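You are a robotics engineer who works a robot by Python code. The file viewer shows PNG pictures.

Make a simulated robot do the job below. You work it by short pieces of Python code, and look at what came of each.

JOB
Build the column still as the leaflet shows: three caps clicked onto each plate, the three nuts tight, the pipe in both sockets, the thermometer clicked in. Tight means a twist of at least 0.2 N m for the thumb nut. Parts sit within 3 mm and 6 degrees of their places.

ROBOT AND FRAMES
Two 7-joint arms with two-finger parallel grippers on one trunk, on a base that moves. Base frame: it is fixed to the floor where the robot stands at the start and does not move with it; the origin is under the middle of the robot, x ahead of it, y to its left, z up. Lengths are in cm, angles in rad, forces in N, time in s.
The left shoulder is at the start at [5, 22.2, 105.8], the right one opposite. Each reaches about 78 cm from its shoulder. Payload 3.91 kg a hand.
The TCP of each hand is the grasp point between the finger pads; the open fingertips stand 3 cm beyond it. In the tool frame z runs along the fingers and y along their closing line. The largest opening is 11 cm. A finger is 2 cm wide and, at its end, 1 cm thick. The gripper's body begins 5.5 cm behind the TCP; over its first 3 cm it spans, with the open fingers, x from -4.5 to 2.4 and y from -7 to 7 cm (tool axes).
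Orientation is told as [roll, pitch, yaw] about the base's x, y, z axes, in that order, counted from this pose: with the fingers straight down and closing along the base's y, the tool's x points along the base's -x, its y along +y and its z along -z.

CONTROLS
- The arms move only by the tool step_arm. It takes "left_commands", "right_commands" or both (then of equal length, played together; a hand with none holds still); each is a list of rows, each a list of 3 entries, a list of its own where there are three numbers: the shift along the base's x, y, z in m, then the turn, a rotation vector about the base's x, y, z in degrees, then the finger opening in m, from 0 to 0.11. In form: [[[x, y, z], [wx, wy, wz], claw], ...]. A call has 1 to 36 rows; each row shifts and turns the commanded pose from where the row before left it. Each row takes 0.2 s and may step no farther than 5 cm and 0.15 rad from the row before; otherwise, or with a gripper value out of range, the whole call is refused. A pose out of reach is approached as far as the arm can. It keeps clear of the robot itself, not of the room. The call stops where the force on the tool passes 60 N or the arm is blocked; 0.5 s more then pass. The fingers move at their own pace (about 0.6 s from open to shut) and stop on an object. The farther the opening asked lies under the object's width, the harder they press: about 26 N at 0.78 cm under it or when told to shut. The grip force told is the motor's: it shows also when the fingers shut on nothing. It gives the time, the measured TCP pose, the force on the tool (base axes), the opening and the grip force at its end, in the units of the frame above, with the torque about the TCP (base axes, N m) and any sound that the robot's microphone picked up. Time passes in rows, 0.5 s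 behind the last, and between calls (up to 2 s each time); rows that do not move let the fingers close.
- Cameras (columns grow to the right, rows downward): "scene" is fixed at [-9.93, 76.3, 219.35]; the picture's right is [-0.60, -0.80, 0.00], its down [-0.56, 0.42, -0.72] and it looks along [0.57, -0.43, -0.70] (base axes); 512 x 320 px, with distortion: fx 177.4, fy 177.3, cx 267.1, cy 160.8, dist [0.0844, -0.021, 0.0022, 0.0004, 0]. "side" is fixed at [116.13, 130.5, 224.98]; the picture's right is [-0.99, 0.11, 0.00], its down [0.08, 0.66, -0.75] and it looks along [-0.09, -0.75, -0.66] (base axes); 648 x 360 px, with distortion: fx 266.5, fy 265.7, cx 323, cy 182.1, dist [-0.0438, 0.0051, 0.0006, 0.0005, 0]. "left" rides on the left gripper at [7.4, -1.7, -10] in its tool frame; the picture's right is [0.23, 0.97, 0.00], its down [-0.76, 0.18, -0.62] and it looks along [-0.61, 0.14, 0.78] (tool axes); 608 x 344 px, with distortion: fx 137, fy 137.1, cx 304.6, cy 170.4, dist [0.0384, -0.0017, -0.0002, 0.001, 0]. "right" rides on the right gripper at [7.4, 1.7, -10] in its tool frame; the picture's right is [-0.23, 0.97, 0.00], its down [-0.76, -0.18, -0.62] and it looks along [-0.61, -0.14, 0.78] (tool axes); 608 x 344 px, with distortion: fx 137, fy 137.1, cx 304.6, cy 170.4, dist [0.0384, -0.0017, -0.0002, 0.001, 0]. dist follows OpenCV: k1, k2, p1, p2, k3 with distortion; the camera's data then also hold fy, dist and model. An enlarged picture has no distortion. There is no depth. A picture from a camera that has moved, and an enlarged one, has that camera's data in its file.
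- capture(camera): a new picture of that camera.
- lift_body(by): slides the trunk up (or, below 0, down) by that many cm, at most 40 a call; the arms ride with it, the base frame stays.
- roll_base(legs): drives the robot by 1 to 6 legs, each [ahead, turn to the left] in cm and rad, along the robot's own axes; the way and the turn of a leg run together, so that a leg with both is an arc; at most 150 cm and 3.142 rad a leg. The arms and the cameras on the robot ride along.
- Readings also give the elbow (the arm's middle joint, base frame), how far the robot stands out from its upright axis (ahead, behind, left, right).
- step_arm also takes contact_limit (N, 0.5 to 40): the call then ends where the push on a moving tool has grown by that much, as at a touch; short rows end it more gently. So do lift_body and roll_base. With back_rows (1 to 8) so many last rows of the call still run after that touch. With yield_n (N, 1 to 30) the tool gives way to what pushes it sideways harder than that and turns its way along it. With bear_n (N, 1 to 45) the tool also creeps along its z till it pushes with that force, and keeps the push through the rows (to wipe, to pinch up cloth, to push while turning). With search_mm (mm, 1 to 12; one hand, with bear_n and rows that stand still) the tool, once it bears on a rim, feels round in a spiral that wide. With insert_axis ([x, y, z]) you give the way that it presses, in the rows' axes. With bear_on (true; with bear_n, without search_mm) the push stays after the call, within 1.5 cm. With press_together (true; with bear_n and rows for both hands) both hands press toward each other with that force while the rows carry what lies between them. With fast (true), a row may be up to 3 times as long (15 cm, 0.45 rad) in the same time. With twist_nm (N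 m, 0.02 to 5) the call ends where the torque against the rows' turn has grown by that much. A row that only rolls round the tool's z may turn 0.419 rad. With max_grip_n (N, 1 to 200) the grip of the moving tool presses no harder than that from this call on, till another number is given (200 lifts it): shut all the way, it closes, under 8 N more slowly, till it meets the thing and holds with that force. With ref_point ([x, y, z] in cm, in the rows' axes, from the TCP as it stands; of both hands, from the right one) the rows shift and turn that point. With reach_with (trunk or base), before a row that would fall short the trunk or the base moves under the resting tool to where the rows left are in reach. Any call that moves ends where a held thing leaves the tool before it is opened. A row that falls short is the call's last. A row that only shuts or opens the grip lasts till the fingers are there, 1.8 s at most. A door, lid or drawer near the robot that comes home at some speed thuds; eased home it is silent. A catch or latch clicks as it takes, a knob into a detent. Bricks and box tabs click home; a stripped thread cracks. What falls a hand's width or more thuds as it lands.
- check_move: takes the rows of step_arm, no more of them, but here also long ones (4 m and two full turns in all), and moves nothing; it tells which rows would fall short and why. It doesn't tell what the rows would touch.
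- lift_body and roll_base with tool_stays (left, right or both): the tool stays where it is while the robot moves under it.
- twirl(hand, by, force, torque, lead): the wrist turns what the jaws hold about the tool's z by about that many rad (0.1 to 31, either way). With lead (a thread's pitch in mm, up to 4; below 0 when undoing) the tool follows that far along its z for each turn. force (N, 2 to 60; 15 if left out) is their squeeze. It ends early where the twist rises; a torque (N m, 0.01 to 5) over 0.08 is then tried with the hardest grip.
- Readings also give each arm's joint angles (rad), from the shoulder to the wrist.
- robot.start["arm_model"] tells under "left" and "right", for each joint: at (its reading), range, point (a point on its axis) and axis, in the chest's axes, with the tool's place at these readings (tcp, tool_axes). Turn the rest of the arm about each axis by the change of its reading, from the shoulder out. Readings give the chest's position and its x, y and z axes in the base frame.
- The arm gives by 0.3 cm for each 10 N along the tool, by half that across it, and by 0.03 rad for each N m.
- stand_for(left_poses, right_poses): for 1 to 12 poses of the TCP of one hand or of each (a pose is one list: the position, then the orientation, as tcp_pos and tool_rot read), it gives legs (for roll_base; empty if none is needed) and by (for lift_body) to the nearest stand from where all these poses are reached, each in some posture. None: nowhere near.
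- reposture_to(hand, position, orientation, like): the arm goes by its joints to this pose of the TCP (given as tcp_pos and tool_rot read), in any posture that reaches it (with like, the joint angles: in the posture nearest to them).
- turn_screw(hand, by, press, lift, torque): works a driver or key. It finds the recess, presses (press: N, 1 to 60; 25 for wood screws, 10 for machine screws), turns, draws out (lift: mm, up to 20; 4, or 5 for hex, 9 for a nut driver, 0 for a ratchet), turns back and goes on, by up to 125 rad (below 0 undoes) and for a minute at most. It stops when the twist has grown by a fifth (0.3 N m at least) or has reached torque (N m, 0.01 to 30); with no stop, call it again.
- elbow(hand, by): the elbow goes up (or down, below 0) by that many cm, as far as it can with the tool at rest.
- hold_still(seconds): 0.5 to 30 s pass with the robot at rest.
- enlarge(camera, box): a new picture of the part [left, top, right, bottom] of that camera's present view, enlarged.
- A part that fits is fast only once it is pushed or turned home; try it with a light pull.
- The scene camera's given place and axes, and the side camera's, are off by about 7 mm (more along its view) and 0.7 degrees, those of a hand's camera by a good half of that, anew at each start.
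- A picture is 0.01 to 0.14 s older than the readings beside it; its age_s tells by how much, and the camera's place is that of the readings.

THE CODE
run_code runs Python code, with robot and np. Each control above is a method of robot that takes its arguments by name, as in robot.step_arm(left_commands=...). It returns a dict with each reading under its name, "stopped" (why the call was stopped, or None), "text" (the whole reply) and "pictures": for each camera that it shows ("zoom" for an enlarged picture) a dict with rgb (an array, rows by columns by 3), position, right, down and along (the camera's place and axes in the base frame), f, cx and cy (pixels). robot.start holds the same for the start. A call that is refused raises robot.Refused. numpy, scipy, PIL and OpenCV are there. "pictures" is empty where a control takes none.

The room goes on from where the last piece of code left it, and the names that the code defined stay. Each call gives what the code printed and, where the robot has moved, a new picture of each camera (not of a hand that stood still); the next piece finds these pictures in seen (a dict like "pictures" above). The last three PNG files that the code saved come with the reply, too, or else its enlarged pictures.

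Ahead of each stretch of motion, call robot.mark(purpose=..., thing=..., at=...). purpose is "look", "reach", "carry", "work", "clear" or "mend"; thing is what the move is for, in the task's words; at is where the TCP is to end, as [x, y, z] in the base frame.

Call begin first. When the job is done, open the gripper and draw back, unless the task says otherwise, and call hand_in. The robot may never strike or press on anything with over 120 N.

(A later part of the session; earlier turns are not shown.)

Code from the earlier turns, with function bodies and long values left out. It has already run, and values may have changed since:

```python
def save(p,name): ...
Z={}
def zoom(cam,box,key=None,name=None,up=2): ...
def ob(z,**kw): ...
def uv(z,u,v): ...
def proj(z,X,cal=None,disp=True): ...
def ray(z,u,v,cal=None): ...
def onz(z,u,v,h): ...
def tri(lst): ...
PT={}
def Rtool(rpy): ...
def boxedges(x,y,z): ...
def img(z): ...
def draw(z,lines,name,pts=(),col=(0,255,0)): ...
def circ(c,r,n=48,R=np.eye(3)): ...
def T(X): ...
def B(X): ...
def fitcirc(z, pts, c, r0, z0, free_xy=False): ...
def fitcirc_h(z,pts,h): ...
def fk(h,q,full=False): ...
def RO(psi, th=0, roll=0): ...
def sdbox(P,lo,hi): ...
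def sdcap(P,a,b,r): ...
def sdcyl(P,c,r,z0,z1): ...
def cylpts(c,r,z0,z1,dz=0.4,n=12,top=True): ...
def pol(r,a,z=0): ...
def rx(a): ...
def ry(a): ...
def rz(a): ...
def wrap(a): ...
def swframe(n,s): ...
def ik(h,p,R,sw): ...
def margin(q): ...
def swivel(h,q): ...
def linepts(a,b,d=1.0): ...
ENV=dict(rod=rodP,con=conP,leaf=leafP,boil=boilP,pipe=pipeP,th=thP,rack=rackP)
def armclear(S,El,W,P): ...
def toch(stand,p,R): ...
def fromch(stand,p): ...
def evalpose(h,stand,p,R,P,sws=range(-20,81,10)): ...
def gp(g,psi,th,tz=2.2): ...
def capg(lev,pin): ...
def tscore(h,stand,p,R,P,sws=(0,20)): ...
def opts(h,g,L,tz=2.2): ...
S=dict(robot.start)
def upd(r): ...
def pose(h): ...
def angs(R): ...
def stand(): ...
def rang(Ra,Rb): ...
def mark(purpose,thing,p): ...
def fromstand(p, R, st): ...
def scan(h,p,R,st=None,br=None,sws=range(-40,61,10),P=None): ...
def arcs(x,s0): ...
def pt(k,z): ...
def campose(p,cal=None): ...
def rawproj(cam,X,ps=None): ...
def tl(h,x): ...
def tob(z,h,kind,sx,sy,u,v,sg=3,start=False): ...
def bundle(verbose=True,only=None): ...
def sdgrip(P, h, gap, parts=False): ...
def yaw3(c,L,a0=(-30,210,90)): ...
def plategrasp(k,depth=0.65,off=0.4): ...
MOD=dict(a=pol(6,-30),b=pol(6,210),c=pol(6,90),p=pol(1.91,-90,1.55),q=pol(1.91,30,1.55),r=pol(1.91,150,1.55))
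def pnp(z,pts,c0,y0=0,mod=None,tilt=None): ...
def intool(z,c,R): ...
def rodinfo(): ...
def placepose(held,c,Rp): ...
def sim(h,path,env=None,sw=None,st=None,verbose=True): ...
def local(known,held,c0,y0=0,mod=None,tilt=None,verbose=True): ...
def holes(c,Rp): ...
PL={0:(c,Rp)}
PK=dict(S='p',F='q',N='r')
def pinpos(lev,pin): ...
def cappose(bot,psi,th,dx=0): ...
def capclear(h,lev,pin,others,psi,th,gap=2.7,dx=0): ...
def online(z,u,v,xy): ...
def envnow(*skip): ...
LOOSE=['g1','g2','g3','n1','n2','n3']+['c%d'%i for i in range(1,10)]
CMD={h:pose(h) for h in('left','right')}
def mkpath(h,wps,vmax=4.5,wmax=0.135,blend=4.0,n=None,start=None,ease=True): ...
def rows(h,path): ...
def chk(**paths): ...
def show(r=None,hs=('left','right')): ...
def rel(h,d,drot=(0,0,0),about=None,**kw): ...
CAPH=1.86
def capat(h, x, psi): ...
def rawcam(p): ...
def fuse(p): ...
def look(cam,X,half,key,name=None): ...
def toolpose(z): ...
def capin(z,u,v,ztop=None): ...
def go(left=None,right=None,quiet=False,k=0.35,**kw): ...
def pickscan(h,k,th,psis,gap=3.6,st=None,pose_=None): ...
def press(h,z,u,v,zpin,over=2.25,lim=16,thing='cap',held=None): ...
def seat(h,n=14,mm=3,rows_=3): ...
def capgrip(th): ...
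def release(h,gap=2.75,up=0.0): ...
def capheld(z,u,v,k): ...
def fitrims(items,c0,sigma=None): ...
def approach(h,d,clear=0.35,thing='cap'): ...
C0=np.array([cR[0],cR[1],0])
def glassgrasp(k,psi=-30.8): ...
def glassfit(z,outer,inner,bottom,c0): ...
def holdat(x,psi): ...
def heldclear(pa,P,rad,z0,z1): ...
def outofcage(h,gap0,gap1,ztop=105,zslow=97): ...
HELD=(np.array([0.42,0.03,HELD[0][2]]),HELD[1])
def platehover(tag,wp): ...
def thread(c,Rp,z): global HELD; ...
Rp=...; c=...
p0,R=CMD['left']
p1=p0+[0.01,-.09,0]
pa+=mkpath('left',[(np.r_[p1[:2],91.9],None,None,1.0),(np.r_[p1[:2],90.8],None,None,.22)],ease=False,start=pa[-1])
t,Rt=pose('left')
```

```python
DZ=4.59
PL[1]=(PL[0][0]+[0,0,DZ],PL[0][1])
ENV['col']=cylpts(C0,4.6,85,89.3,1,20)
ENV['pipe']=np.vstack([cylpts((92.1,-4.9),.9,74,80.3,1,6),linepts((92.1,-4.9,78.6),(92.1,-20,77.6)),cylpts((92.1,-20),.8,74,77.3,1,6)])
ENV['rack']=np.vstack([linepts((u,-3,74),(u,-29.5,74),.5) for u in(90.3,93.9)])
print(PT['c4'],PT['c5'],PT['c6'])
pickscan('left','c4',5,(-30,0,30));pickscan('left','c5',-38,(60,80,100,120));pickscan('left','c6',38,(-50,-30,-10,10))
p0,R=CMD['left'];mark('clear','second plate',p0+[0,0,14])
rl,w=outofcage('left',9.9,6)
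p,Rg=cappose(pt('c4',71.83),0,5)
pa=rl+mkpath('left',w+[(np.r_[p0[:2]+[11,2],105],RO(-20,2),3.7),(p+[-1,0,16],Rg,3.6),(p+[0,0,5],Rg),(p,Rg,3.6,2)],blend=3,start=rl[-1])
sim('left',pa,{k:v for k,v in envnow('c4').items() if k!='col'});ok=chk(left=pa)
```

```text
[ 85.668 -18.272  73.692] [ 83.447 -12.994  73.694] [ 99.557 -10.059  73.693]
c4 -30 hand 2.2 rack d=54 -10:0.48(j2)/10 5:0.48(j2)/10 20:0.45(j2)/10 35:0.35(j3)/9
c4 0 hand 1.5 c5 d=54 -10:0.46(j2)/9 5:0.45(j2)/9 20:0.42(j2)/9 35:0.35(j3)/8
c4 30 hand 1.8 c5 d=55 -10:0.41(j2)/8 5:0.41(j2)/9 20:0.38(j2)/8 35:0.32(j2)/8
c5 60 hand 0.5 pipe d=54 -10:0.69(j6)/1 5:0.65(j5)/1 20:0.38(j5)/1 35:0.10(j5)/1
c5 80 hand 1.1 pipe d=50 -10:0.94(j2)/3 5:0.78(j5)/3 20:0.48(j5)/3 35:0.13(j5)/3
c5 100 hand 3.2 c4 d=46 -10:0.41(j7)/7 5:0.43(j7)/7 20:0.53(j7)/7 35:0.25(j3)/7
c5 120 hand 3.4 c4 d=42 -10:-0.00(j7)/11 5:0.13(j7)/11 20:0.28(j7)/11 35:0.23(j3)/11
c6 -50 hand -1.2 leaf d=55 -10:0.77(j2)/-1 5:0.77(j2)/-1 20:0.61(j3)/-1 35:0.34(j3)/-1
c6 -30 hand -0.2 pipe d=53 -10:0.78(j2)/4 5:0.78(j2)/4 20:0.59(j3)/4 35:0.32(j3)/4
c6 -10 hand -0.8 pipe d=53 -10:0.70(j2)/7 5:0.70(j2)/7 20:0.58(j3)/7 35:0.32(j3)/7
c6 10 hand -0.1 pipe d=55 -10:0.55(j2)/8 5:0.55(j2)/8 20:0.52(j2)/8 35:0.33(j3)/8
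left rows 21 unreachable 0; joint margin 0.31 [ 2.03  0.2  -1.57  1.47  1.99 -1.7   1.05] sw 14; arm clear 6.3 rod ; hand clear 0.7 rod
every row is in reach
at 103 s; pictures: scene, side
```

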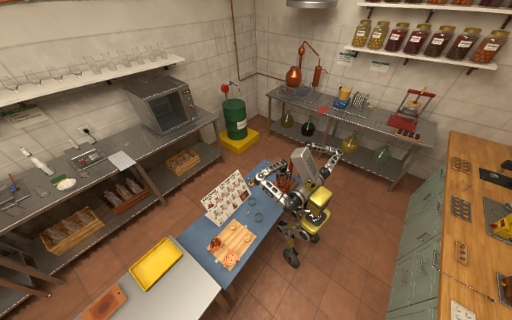

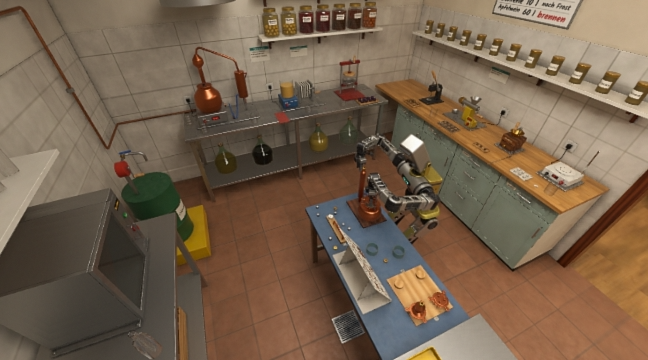

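```python
p,Rg=cappose(pt('c4',71.83),-20,5)
pa=rl+mkpath('left',w+[(np.r_[p0[:2]+[11,2],105],RO(-26,2),3.7),(p+[-1,0,16],Rg,3.6),(p+[0,0,5],Rg),(p,Rg,3.6,2)],blend=3,start=rl[-1])
sim('left',pa,{k:v for k,v in envnow('c4').items() if k!='col'})
mark('reach','cap',p);r=go(left=pa)
look('left',pt('c4',72.8),3,'l45','a.png');print(proj('l45',PT['c4']))
look('right',C0+[0,0,89.5],6,'r28','b.png');print({k:proj('r28',PL[1][0]+PL[1][1]@MOD[k]).round().tolist() for k in MOD})
look('scene',C0+[0,0,88],7,'s14','c.png');print({k:proj('s14',PL[1][0]+PL[1][1]@MOD[k]).round().tolist() for k in MOD})
```

```text
left rows 21 unreachable 0; joint margin 0.31 [ 2.03  0.21 -1.57  1.47  1.99 -1.69  0.97] sw 14; arm clear 6.3 rod ; hand clear 0.7 rod
off [-0.05 -0.05  0.14] [-0.3 -0.2 -0.2] t 108.0 stopped: None  trunk 106.2
  left [ 85.44 -18.25  75.47] [-20.2   5.3  -0.2] gap 3.71 grip 0.0 F [-0.5  0.7  0.4] M [-0.   -0.01 -0.03] sw 10 q [ 1.46  0.06 -1.82  0.97  1.56 -1.22  0.73]
[428.411 313.703]
{'a': [578.0, 515.0], 'b': [902.0, 116.0], 'c': [1184.0, 249.0], 'p': [859.0, 363.0], 'q': [947.0, 396.0], 'r': [1104.0, 252.0]}
{'a': [430.0, 153.0], 'b': [721.0, 321.0], 'c': [397.0, 424.0], 'p': [557.0, 223.0], 'q': [454.0, 255.0], 'r': [548.0, 310.0]}
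at 108 s; pictures: scene, left, side, a.png, b.png, c.png
```

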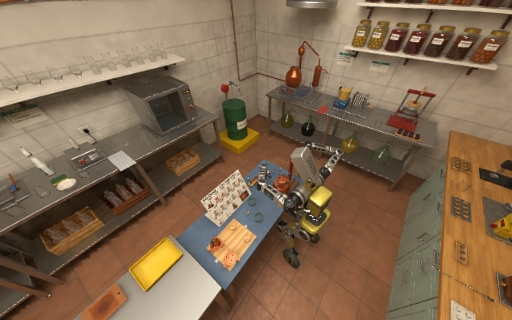

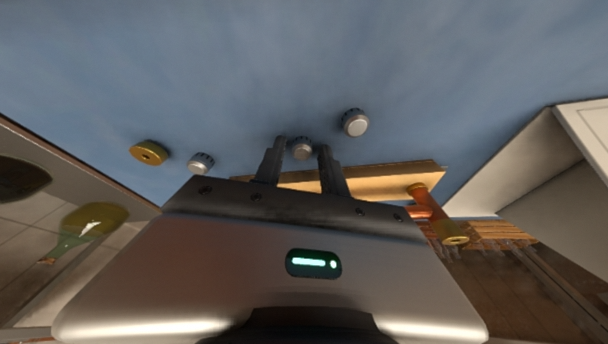

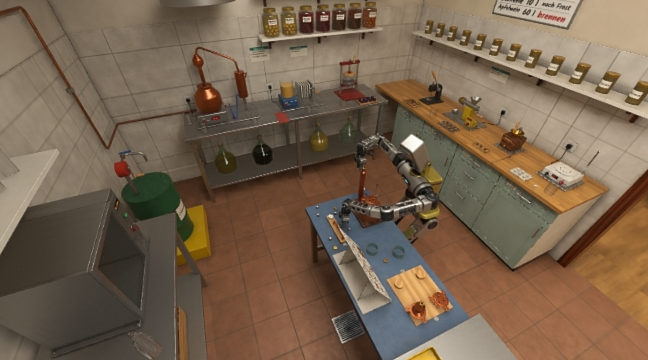

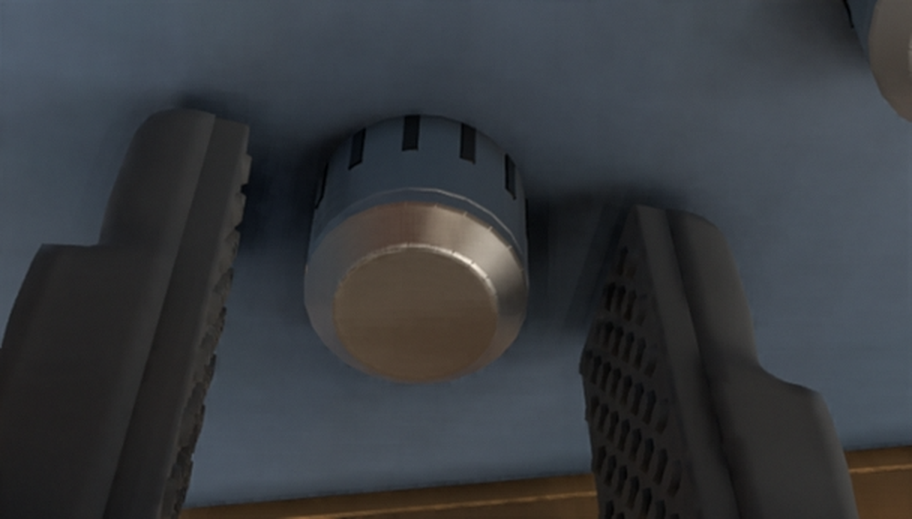

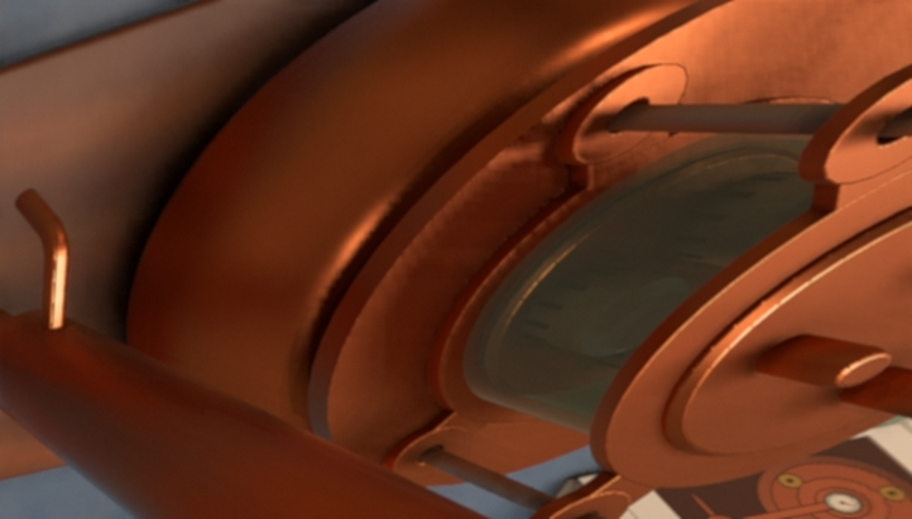

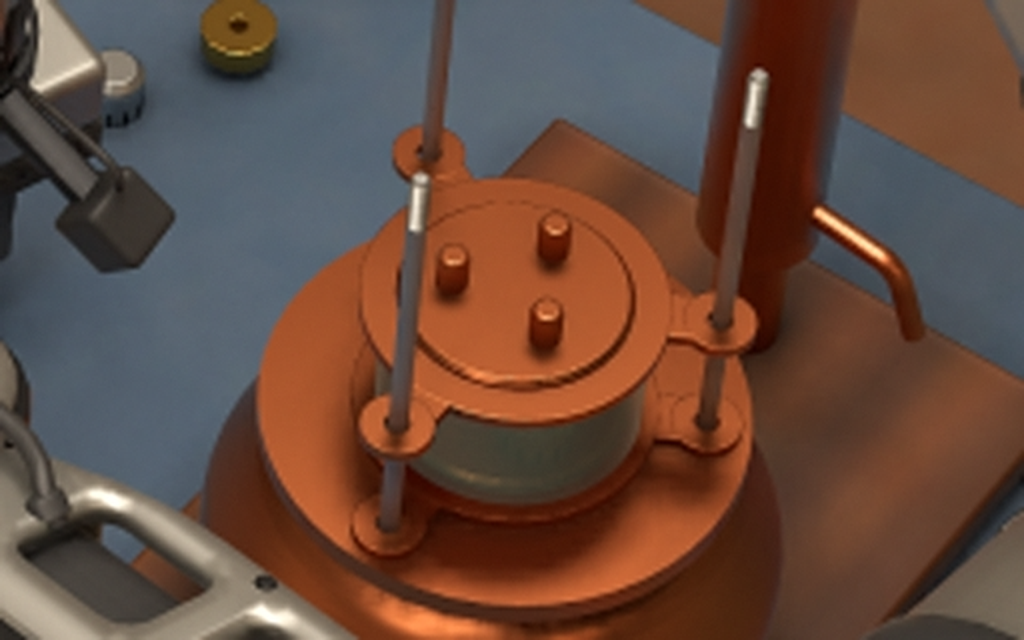

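```python
def grabcap(h,z,u,v,k,grazing=False,want=0.5):
    """close on the cap seen at (u,v); the lowest finger corner ends `want` above the cap's lower edge"""
    global HELD
    t,R=toolpose(z);x=(online(z,u,v,PT[k]) if grazing else onz(z,u,v,73.69))-[0,0,CAPH]
    low=min((t+R@[s,0,3])[2] for s in(-1,1))-x[2];y=((x-t)@R)[1];d=R[:,1]*y+[0,0,want-low];print('corner',round(low,2),'side',round(y,2))
    p0,Rc=CMD[h];r=go(**{h:[(p0+d,Rc,3.2),(p0+d,Rc,0.0)]});e=(x-t-d)@R;e[1]=0.01;HELD=(e,R.T);print('held',e.round(2))
    if k in LOOSE: LOOSE.remove(k)
def hoverlook(h,lev,pin,name='a.png',half=2.2):
    n=h[0].upper()+str(int(S['time_s']));t,R=pose(h);top=t+R@(HELD[0]+HELD[1]@[0,0,CAPH])
    look(h,[top,pinpos(lev,'S'),pinpos(lev,'F'),pinpos(lev,'N')],half,n,name);t,R=toolpose(n)
    print(n,{k:proj(n,pinpos(lev,k)).round().tolist() for k in PK},'top',proj(n,t+R@(HELD[0]+HELD[1]@[0,0,CAPH])).round())
grabcap('left','l45',416,313,'c4')
pin=pinpos(1,'S');p,R=capat('left',pin+[0,0,3.6],30);p0,_=CMD['left']
pa=mkpath('left',[(p0+[-.5,0,9],None),(np.r_[p[:2]+[13,1],106.5],RO(15,5)),(np.r_[p[:2],106.5],R),(np.r_[p[:2],101],R,None,3),(p,R,None,1.8)],blend=3)
sim('left',pa,envnow());print(heldclear(pa,ENV['rod'],1.1,0,1.9))
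if chk(left=pa):
    mark('carry','cap',p-[0,0,4.8]);r=go(left=pa);hoverlook('left',1,'S')
```

```text
corner 0.57 side -0.06
off [-0.04 -0.    0.17] [-0.   0.1 -0.1] t 109.0 stopped: None  trunk 106.2
  left [ 85.41 -18.29  75.48] [-20.2   5.   -0.1] gap 2.1 grip 26.4 F [ 0.4 -0.8  0.2] M [-0.03  0.04  0.02] sw 10 q [ 1.45  0.06 -1.82  0.97  1.56 -1.22  0.73]
held [0.13 0.01 3.58]
left rows 16 unreachable 0; joint margin 0.19 [ 2.01  0.07 -1.4   1.54  1.93 -1.81  2.18] sw 10; arm clear 9.7 rod ; hand clear 3.1 rod
2.850371417919469
every row is in reach
off [ 0.07 -0.09 -0.17] [ 0.2  0.3 -0. ] t 112.6 stopped: None  trunk 106.1
  left [ 63.58 -21.4   97.89] [29.9  5.   0.2] gap 2.1 grip 25.7 F [ 0.   0.1 -0.4] M [-0.05  0.    0.03] sw 21 q [ 2.03  0.07 -1.65  1.73  1.95 -1.52  2.3 ]
L112 {'S': [348.0, 102.0], 'F': [411.0, 297.0], 'N': [581.0, 155.0]} top [328. 337.]
at 113 s; pictures: scene, left, side, a.png
```

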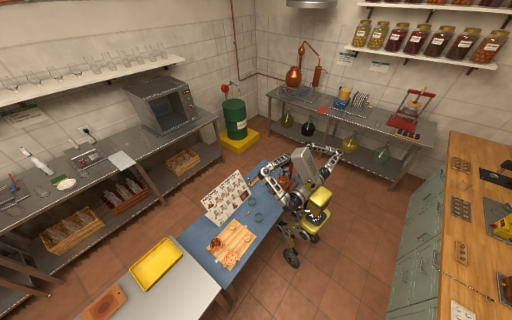

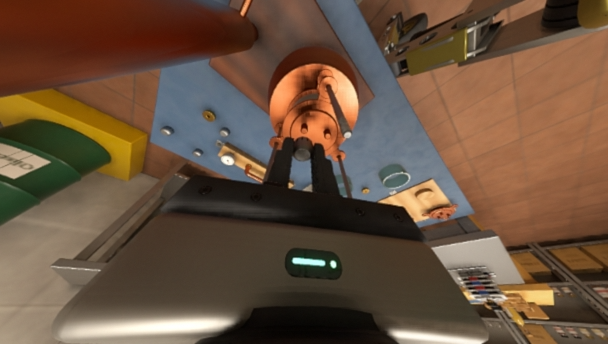

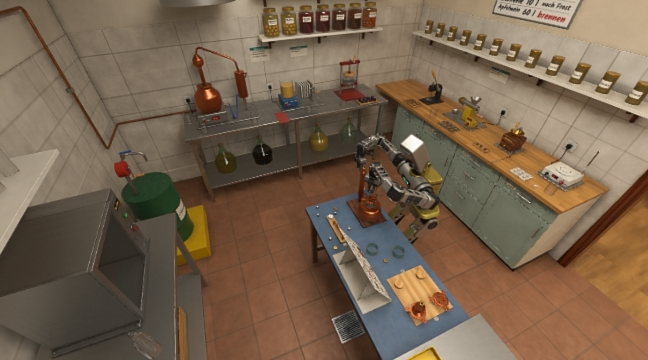

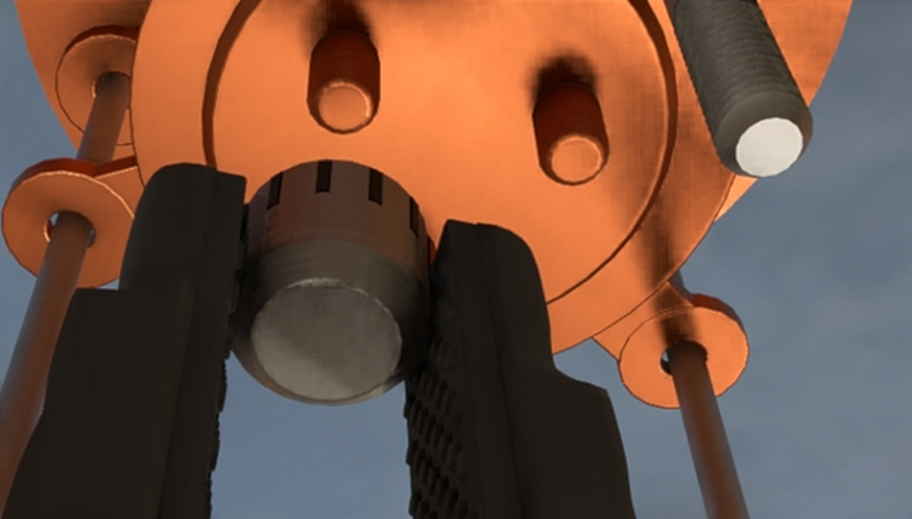

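```python
def putcap(h,z,pinuv,topuv,lev):
    global HELD
    t,R=toolpose(z);top=t+R@(HELD[0]+HELD[1]@[0,0,CAPH]);top=onz(z,*topuv,top[2]);bot=top-R@HELD[1]@[0,0,CAPH]
    x=onz(z,*pinuv,pinpos(lev,'S')[2]);print('pin',x.round(2),'cap',bot.round(2))
    approach(h,x-bot);r=seat(h);return r
r=putcap('left','L112',(344,105),(326,340),1)
```

```text
pin [ 63.74 -21.22  90.89] cap [ 63.73 -21.33  94.32]
shift [ 0.01  0.12 -3.08]
off [-0.01  0.09 -0.01] [ 0.1  0.2 -0. ] t 114.0 stopped: None  trunk 106.1
  left [ 63.53 -21.14  94.91] [29.9  5.   0.2] gap 2.1 grip 26.1 F [-0.1  0.7 -0.3] M [ 0.03  0.01 -0.03] sw 21 q [ 1.98  0.07 -1.69  1.77  1.89 -1.48  2.33]
off [-0.   -0.15 -1.67] [-0.2 -0.2  0. ] t 116.5 stopped: stopped in row 3 (left hand): it sank and bears again, or is held from two sides; the commanded pose is now the measured one {'left_mean force': [-0.02, 0.1, 3.36], 'right_mean force': [0.09, -0.01, 0.1], 'the left tool went since the first touch': [0.0, -0.06, 0.01], 'heard': 'snap', 'stopped in row 3 (left hand)': 'it sank and bears again, or is held from two sides; the commanded pose is now the measured one'} trunk 106.0
  left [ 63.53 -21.34  93.25] [30.   5.2 -0.2] gap 2.1 grip 25.6 F [0.3 0.6 0.7] M [-0.06 -0.03  0.  ] sw 21 q [ 1.95  0.07 -1.71  1.79  1.85 -1.45  2.34]
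at 117 s; pictures: scene, left, side
```

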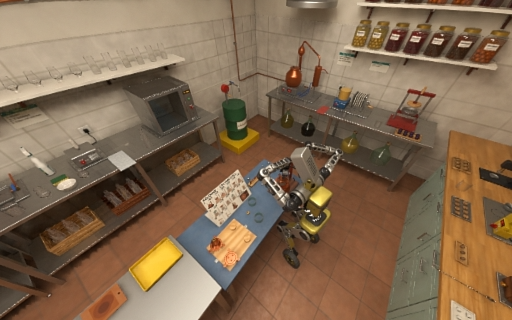

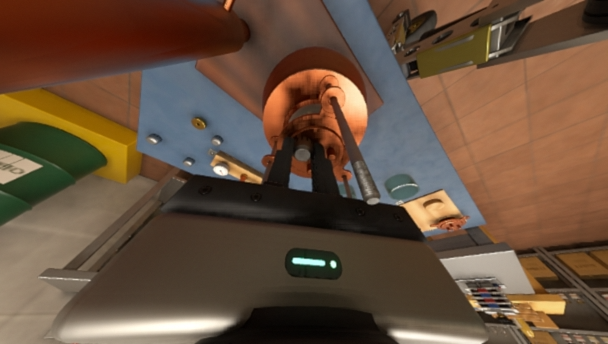

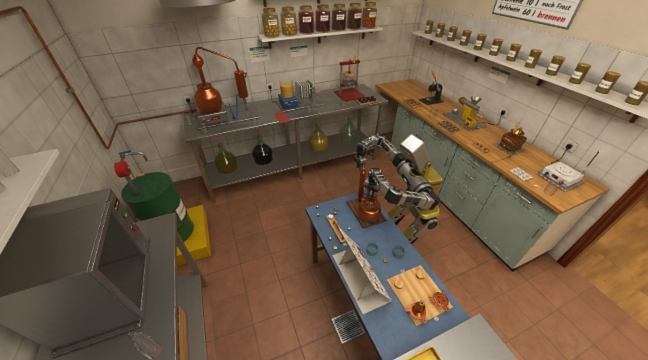

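```python
p0,R=CMD['left'];mark('clear','cap',p0+[0,0,12])
rl=release('left')
p,Rg=cappose(pt('c5',71.83),95,-38)
pa=rl+mkpath('left',[(p0+[0,0,3],R,2.8,1.6),(np.r_[p0[:2],105],R,3.2,3.5),(np.r_[p0[:2]+[11,7],104],RO(45,-12),3.6),(p+[-1,0,13],Rg,3.6),(p+[0,0,4],Rg),(p,Rg,3.6,2)],blend=3,start=rl[-1])
sim('left',pa,{k:v for k,v in envnow('c5').items() if k!='col'})
if chk(left=pa):
    mark('reach','cap',p);r=go(left=pa);look('left',pt('c5',72.8),3,'l46','a.png');print(proj('l46',PT['c5']))
    look('left',[np.array([92.1,-20,75.5]),PT['th']],2.5,'l47','b.png')
```

```text
left rows 23 unreachable 0; joint margin 0.37 [ 2.1   0.09 -1.56  1.65  2.03 -1.63  2.24] sw 21; arm clear 6.3 leaf ; hand clear 1.2 rod
every row is in reach
off [0.08 0.12 0.04] [-0.  -0.1  0.1] t 121.8 stopped: None  trunk 106.3
  left [ 83.41 -11.53  75.27] [ 95.  -38.   -0.1] gap 3.68 grip 0.1 F [-0.6  0.7 -0.1] M [-0.02 -0.   -0.01] sw 5 q [ 1.32  0.62 -1.72  1.42  1.86 -0.7   2.38]
[464.429 224.588]
at 122 s; pictures: scene, left, side, a.png, b.png
```

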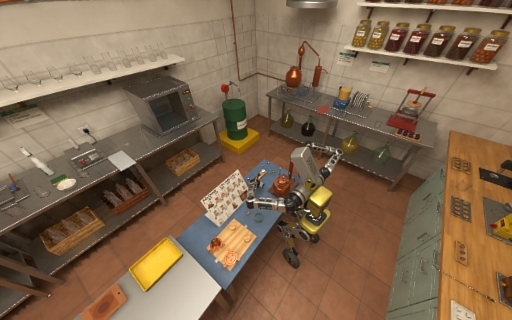

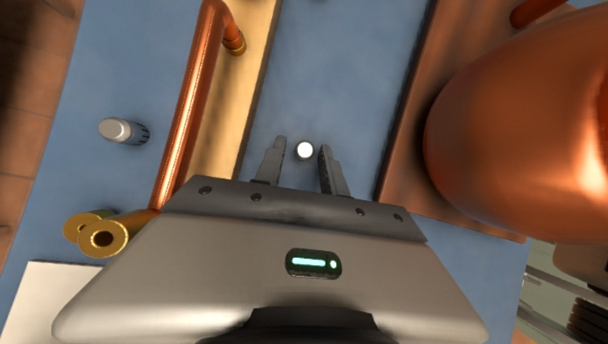

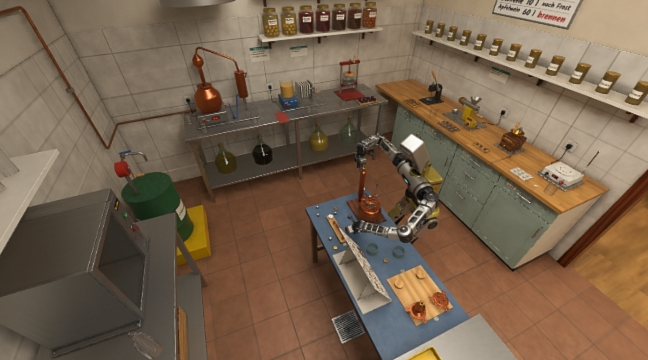

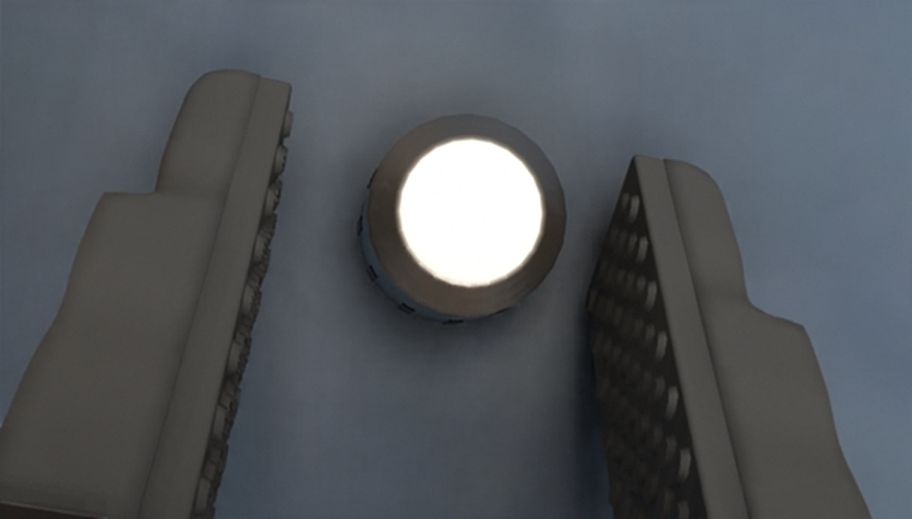

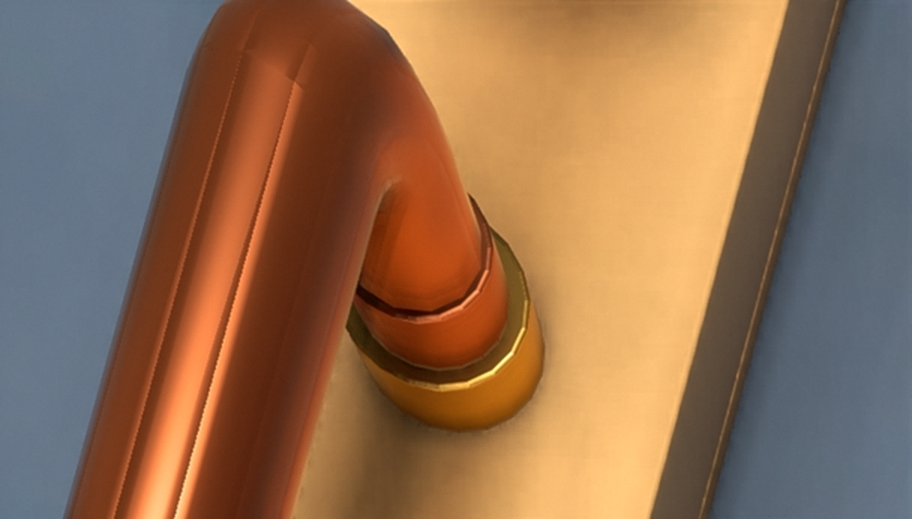

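```python
look('left',[np.array([92.1,-4.9,80.]),PT['c6']],1.6,'l48','b.png');print(proj('l48',PT['c6']))
grabcap('left','l46',470,213,'c5',want=0.45)
pin=pinpos(1,'F');dr=pol(1,29)
p,R=capat('left',pin+2.0*dr+[0,0,2.0],29.2);p0,_=CMD['left']
pa=mkpath('left',[(p0+[0,0,11],None),(p+9*dr+[0,0,2.5],RO(40,-38)),(p+3.5*dr+[0,0,1],R,None,3),(p,R,None,2)],blend=4)
sim('left',pa,envnow());print(heldclear(pa,np.vstack([ENV['rod'],ENV['col']]),1.1,0,1.9))
if chk(left=pa):
    mark('carry','cap',p-2*dr-[0,0,3.2]);r=go(left=pa);hoverlook('left',1,'F',half=1.8)
```

```text
[333.289  53.482]
corner 0.47 side 0.2
off [0.   0.13 0.08] [-0.  -0.1  0.1] t 122.5 stopped: None  trunk 106.3
  left [ 83.16 -11.49  75.31] [ 95.  -38.   -0.1] gap 2.1 grip 26.4 F [-0.  -0.1 -0.4] M [-0.03 -0.01  0.  ] sw 6 q [ 1.32  0.62 -1.72  1.44  1.86 -0.69  2.39]
held [-0.86  0.01  3.68]
left rows 16 unreachable 0; joint margin 0.46 [ 1.75  0.43 -1.64  1.41  2.39 -1.55  1.65] sw 6; arm clear 7.2 leaf ; hand clear 3.1 pipe
3.5882989350403713
every row is in reach
off [ 0.06 -0.04 -0.18] [ 0.  -0.1 -0.2] t 126.2 stopped: None  trunk 106.0
  left [ 68.57 -16.67  96.14] [ 29.  -37.9  -0.1] gap 2.1 grip 26.3 F [ 0.4 -0.1  0. ] M [0.   0.01 0.01] sw -2 q [ 1.63  0.41 -1.49  1.54  2.27 -1.52  1.81]
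L126 {'S': [345.0, 74.0], 'F': [418.0, 279.0], 'N': [551.0, 121.0]} top [420. 379.]
at 126 s; pictures: scene, left, side, b.png, a.png
```

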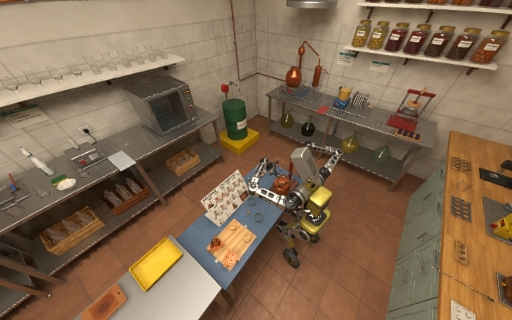

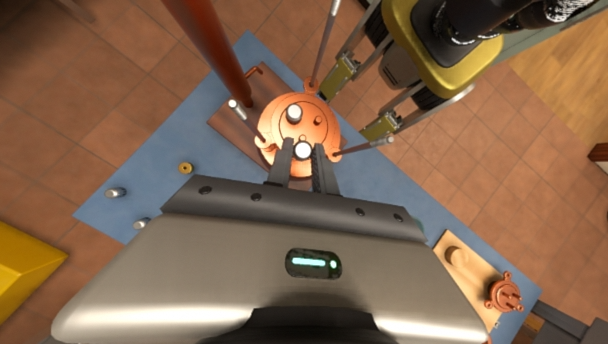

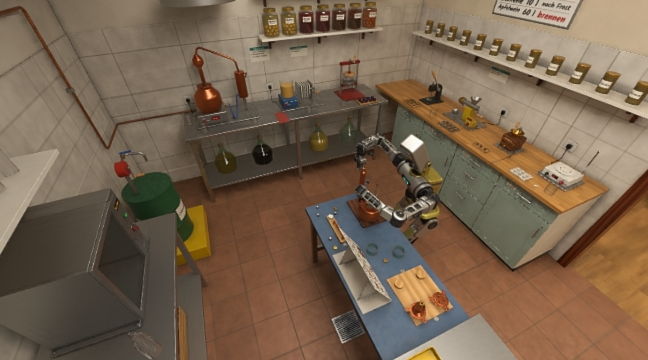

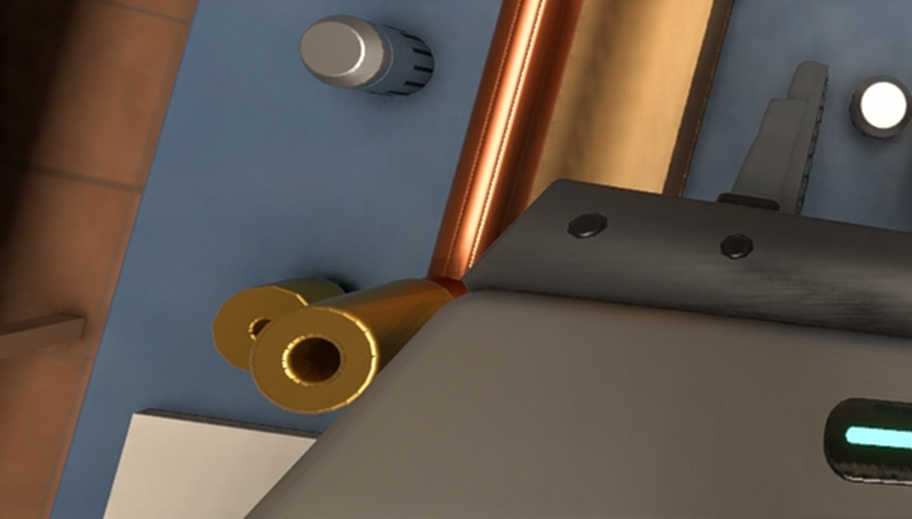

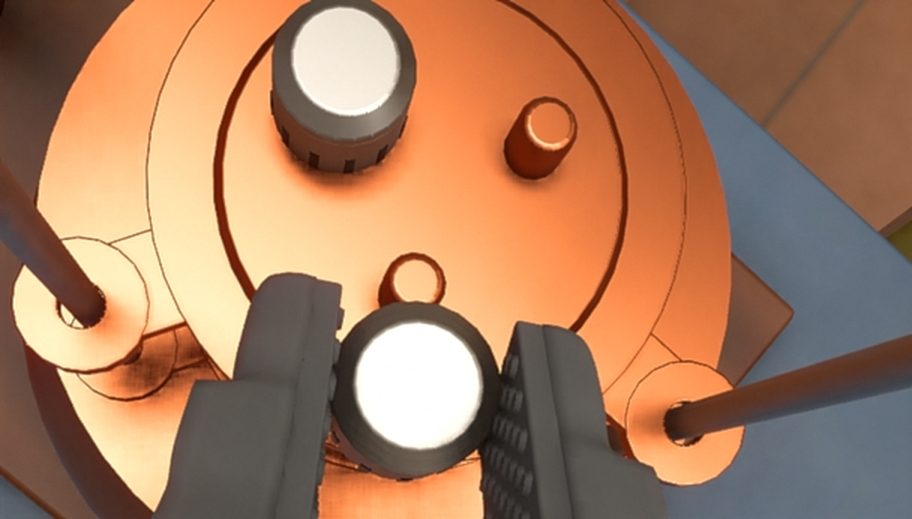

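```python
ob('l48',ps=(314,359),c6=(333,50));ob('l45',c4=(416,313));ob('l46',c5=(470,213))
r=putcap('left','L126',(415,282),(418,384),1)
pickscan('left','c3',38,(-70,-55,-40))
```

```text
pin [ 65.44 -18.37  90.89] cap [ 67.29 -17.4   92.75]
shift [-1.85 -0.97 -1.51]
off [-0.08  0.18  0.05] [ 0.  -0.1 -0.1] t 127.2 stopped: None  trunk 106.0
  left [ 66.6  -17.43  94.79] [ 29.  -37.9  -0.1] gap 2.1 grip 25.9 F [ 0.1  0.1 -0.6] M [-0.02  0.02 -0.01] sw -2 q [ 1.61  0.41 -1.5   1.61  2.24 -1.46  1.85]
off [ 0.08 -0.05 -1.71] [-0.4  0.9  0.1] t 129.8 stopped: stopped in row 3 (left hand): it sank and bears again, or is held from two sides; the commanded pose is now the measured one {'left_mean force': [0.09, 0.03, 4.05], 'right_mean force': [0.08, 0.11, 0.2], 'the left tool went since the first touch': [0.08, 0.02, -0.01], 'heard': 'snap', 'stopped in row 3 (left hand)': 'it sank and bears again, or is held from two sides; the commanded pose is now the measured one'} trunk 105.9
  left [ 66.73 -17.6   93.05] [ 29.2 -39.    0. ] gap 2.1 grip 26.3 F [1.7 0.  0.7] M [0.   0.08 0.02] sw -3 q [ 1.57  0.41 -1.51  1.61  2.22 -1.44  1.83]
c3 -70 hand 1.0 n1 d=54 -10:0.46(j2)/7 5:0.45(j2)/7 20:0.41(j2)/8 35:0.32(j3)/8
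c3 -55 hand 0.7 n1 d=52 -10:0.46(j2)/5 5:0.45(j2)/5 20:0.40(j2)/5 35:0.32(j3)/5
c3 -40 hand 0.7 n1 d=52 -10:0.41(j2)/2 5:0.40(j2)/2 20:0.35(j2)/2 35:0.27(j2)/2
at 130 s; pictures: scene, left, side
```

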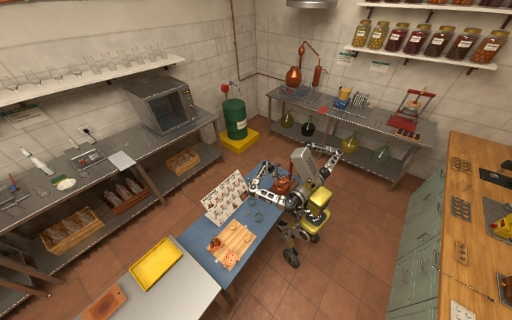

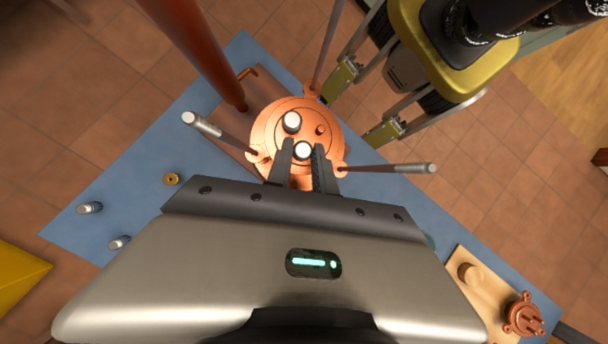

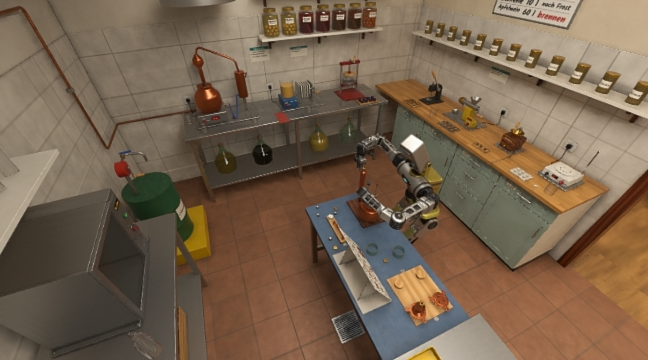

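```python
p0,R=CMD['left'];rl=release('left');mark('clear','cap',p0+9*dr+[0,0,4])
p,Rg=cappose(pt('c3',71.83),-64,38)
pa=rl+mkpath('left',[(p0+[0,0,2.6],R,2.8,1.5),(p0+9*dr+[0,0,3],R,3.2,3),(np.array([83,-17,93]),RO(-25,0),3.3),(p+[0,0,11],Rg,3.3),(p+[0,0,4],Rg),(p,Rg,3.3,1.8)],blend=3,start=rl[-1])
sim('left',pa,{k:v for k,v in envnow('c3').items() if k!='col'})
sim('left',pa[6:-3],envnow('c3'))
if chk(left=pa):
    mark('reach','cap',p);r=go(left=pa);look('left',pt('c3',72.8),3,'l49','a.png');print(proj('l49',PT['c3']))
```

```text
left rows 29 unreachable 0; joint margin 0.23 [ 1.66  0.23 -1.49  1.12  1.97 -1.78  1.16] sw -3; arm clear 6.3 boil ; hand clear 0.9 n1
left rows 20 unreachable 0; joint margin 0.23 [ 1.66  0.23 -1.49  1.12  1.97 -1.78  1.16] sw -3; arm clear 7.3 rod ; hand clear 2.6 th
every row is in reach
off [ 0.06 -0.09  0.04] [-0.1 -0.2  0. ] t 136.3 stopped: None  trunk 105.9
  left [ 85.88 -29.65  75.27] [-64.   38.2   0.1] gap 3.2 grip 0.1 F [-0.7  0.1 -0.4] M [-0.01 -0.02  0.  ] sw -3 q [ 1.28  0.06 -1.66  1.03  1.34 -0.67  0.06]
[447.222 300.22 ]
at 136 s; pictures: scene, left, side, a.png
```

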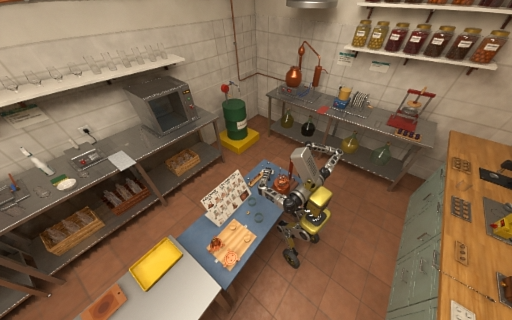

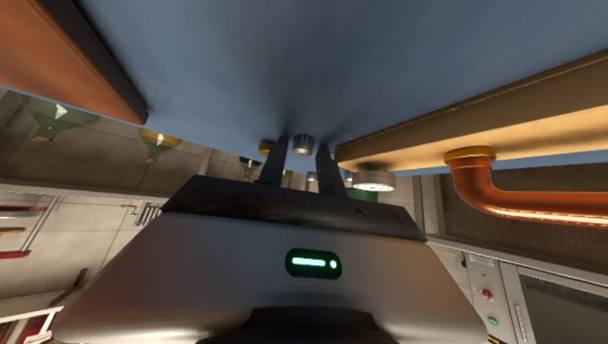

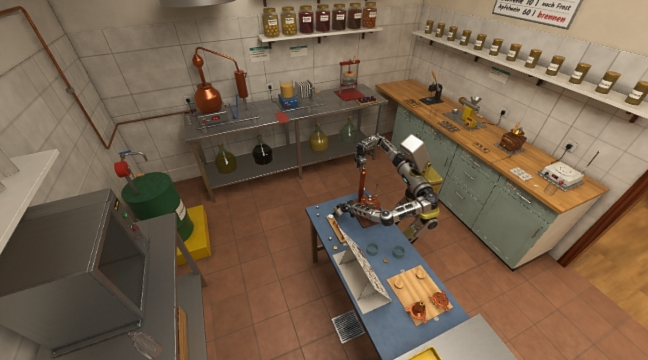

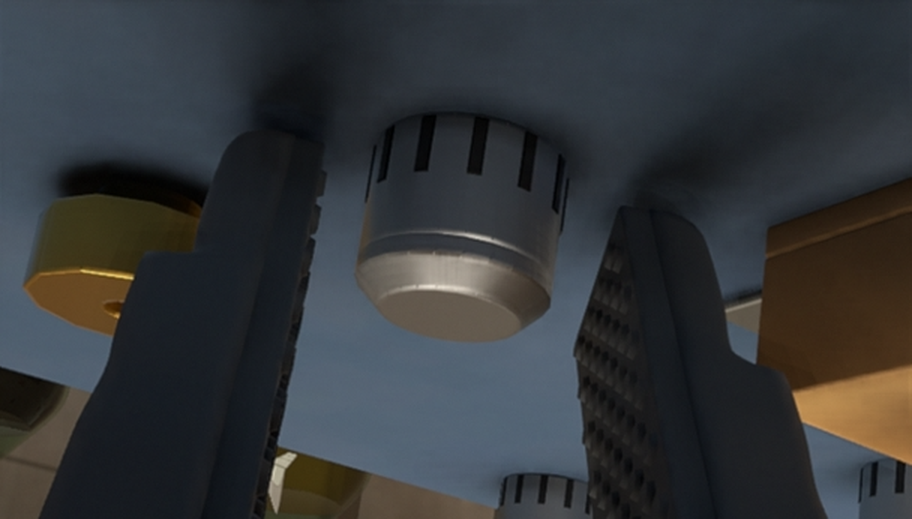

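```python
look('left',PT['th']-[0,0,1],2.6,'l50','b.png');print(proj('l50',PT['th']))
grabcap('left','l49',448,315,'c3',grazing=True,want=0.45)
pin=pinpos(1,'N')
p,R=capat('left',pin+[0,0,1.0],-31);p0,_=CMD['left']
pa=mkpath('left',[(p0+[0,0,10],None),(np.array([84,-20,101]),RO(-52,38)),(np.r_[p[:2]+[12,2],106.5],RO(-38,38)),(np.r_[p[:2],105.5],R),(np.r_[p[:2],99],R,None,3),(p,R,None,2)],blend=3)
sim('left',pa,envnow());print(heldclear(pa,np.vstack([ENV['rod'],ENV['col']]),1.1,0,1.9))
if chk(left=pa):
    mark('carry','cap',p-[0,0,2.2]);r=go(left=pa);hoverlook('left',1,'N',half=1.5)
    look('side',pin+[0,0,1],4,'d15','c.png');t,R=toolpose([k for k in Z if k[0]=='L'][-1]);b=t+R@HELD[0]
    draw('d15',[circ(b,1.1),circ(b+[0,0,CAPH],.8),circ(pin,.45)],'c.png')
```

```text
[379.719 303.728]
corner 0.24 side -0.05
off [0.05 0.06 0.05] [-0.1 -0.1  0. ] t 136.9 stopped: None  trunk 105.9
  left [ 85.84 -29.56  75.5 ] [-64.   38.2   0.1] gap 2.07 grip 25.8 F [ 0.5  0.5 -0.6] M [-0.02  0.01 -0.01] sw -3 q [ 1.28  0.06 -1.66  1.03  1.34 -0.67  0.06]
held [1.08 0.01 3.51]
left rows 18 unreachable 0; joint margin 0.11 [ 1.59  0.23 -1.4   2.4   1.05 -1.79  1.68] sw -3; arm clear 6.9 col ; hand clear 1.7 rod
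2.5862759742349066
every row is in reach
off [ 0.14  0.02 -0.09] [ 0.   0.1 -0.3] t 140.9 stopped: None  trunk 106.2
  left [ 61.07 -17.63  95.22] [-31.3  38.    0.1] gap 2.07 grip 26.0 F [0.  0.1 0. ] M [-0.02 -0.01 -0.04] sw 18 q [ 1.93  0.25 -1.64  2.4   1.17 -1.48  1.83]
L140 {'S': [314.0, 189.0], 'F': [570.0, 241.0], 'N': [483.0, 102.0]} top [451. 346.]
at 141 s; pictures: scene, left, side, b.png, a.png, c.png
```

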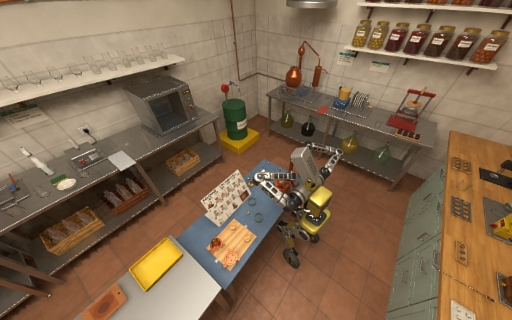

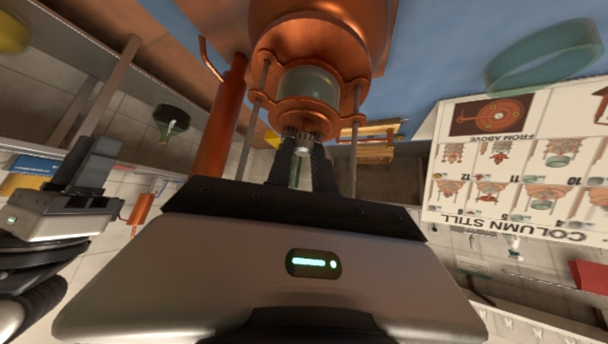

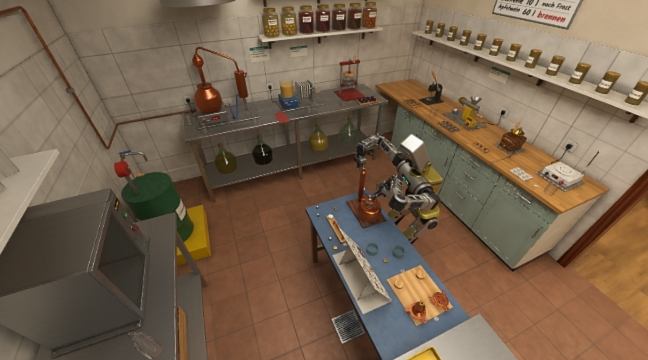

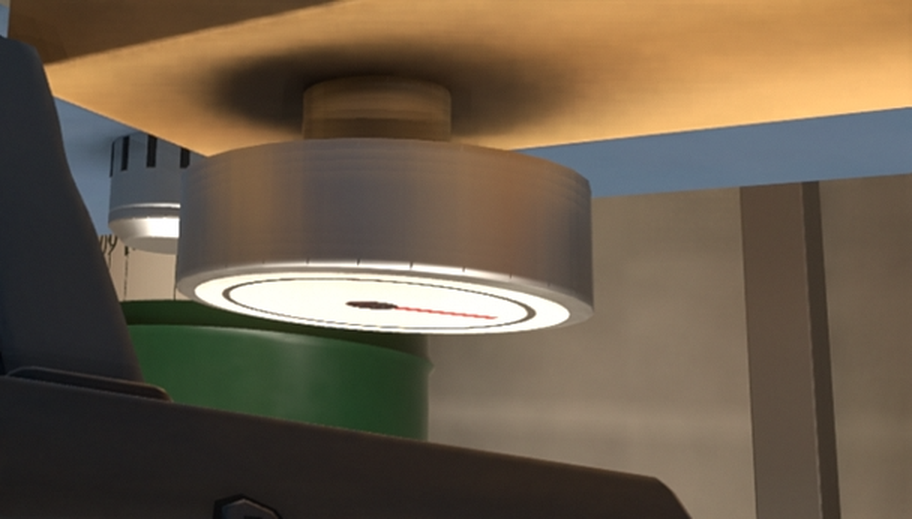

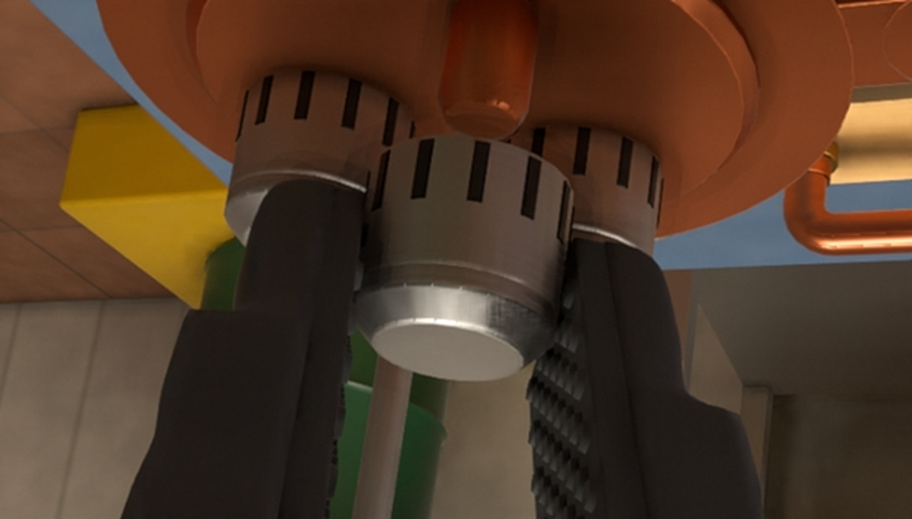

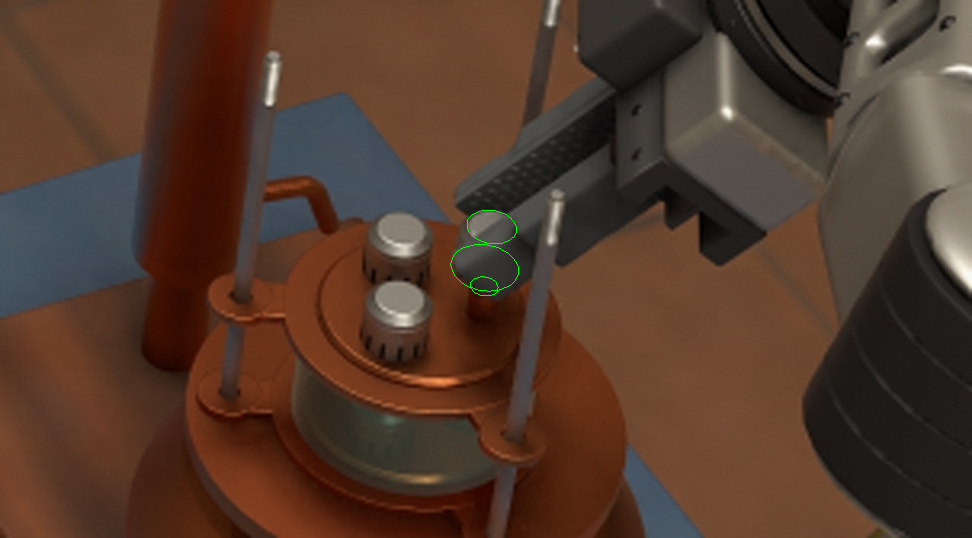

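```python
def putcapg(h,z,pinuv,topuv,pin,extra=(0,0,0)):
    t,R=toolpose(z);top=t+R@(HELD[0]+HELD[1]@[0,0,CAPH]);top=online(z,*topuv,top);bot=top-R@HELD[1]@[0,0,CAPH]
    x=online(z,*pinuv,pin);print('pin',x.round(2),'cap',bot.round(2))
    approach(h,x-bot+extra);return seat(h)
r=putcapg('left','L140',(485,116),(448,349),pin+[.04,0,0])
ob('l50',th=(372,305))
```

```text
pin [ 62.12 -18.29  91.03] cap [ 62.16 -18.35  91.82]
shift [-0.05  0.06 -0.44]
off [0.04 0.19 0.07] [ 0.  -0.   0.1] t 141.6 stopped: None  trunk 106.2
  left [ 60.96 -17.41  94.91] [-31.   38.1   0.2] gap 2.07 grip 26.2 F [-0.1  0.  -0.7] M [ 0.   -0.02  0.  ] sw 18 q [ 1.93  0.24 -1.64  2.41  1.16 -1.48  1.85]
off [-0.13 -0.09 -1.7 ] [-0.2 -0.3  0.3] t 144.3 stopped: stopped in row 3 (left hand): it sank and bears again, or is held from two sides; the commanded pose is now the measured one {'left_mean force': [0.11, 0.27, 2.69], 'right_mean force': [0.05, 0.06, 0.14], 'the left tool went since the first touch': [0.02, 0.01, 0.02], 'heard': 'snap', 'stopped in row 3 (left hand)': 'it sank and bears again, or is held from two sides; the commanded pose is now the measured one'} trunk 106.2
  left [ 60.81 -17.61  93.16] [-30.8  38.5   0.1] gap 2.07 grip 26.1 F [1.  1.6 1.3] M [-0.01 -0.05  0.03] sw 18 q [ 1.89  0.22 -1.69  2.42  1.08 -1.49  1.88]
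at 144 s; pictures: scene, left, side
```

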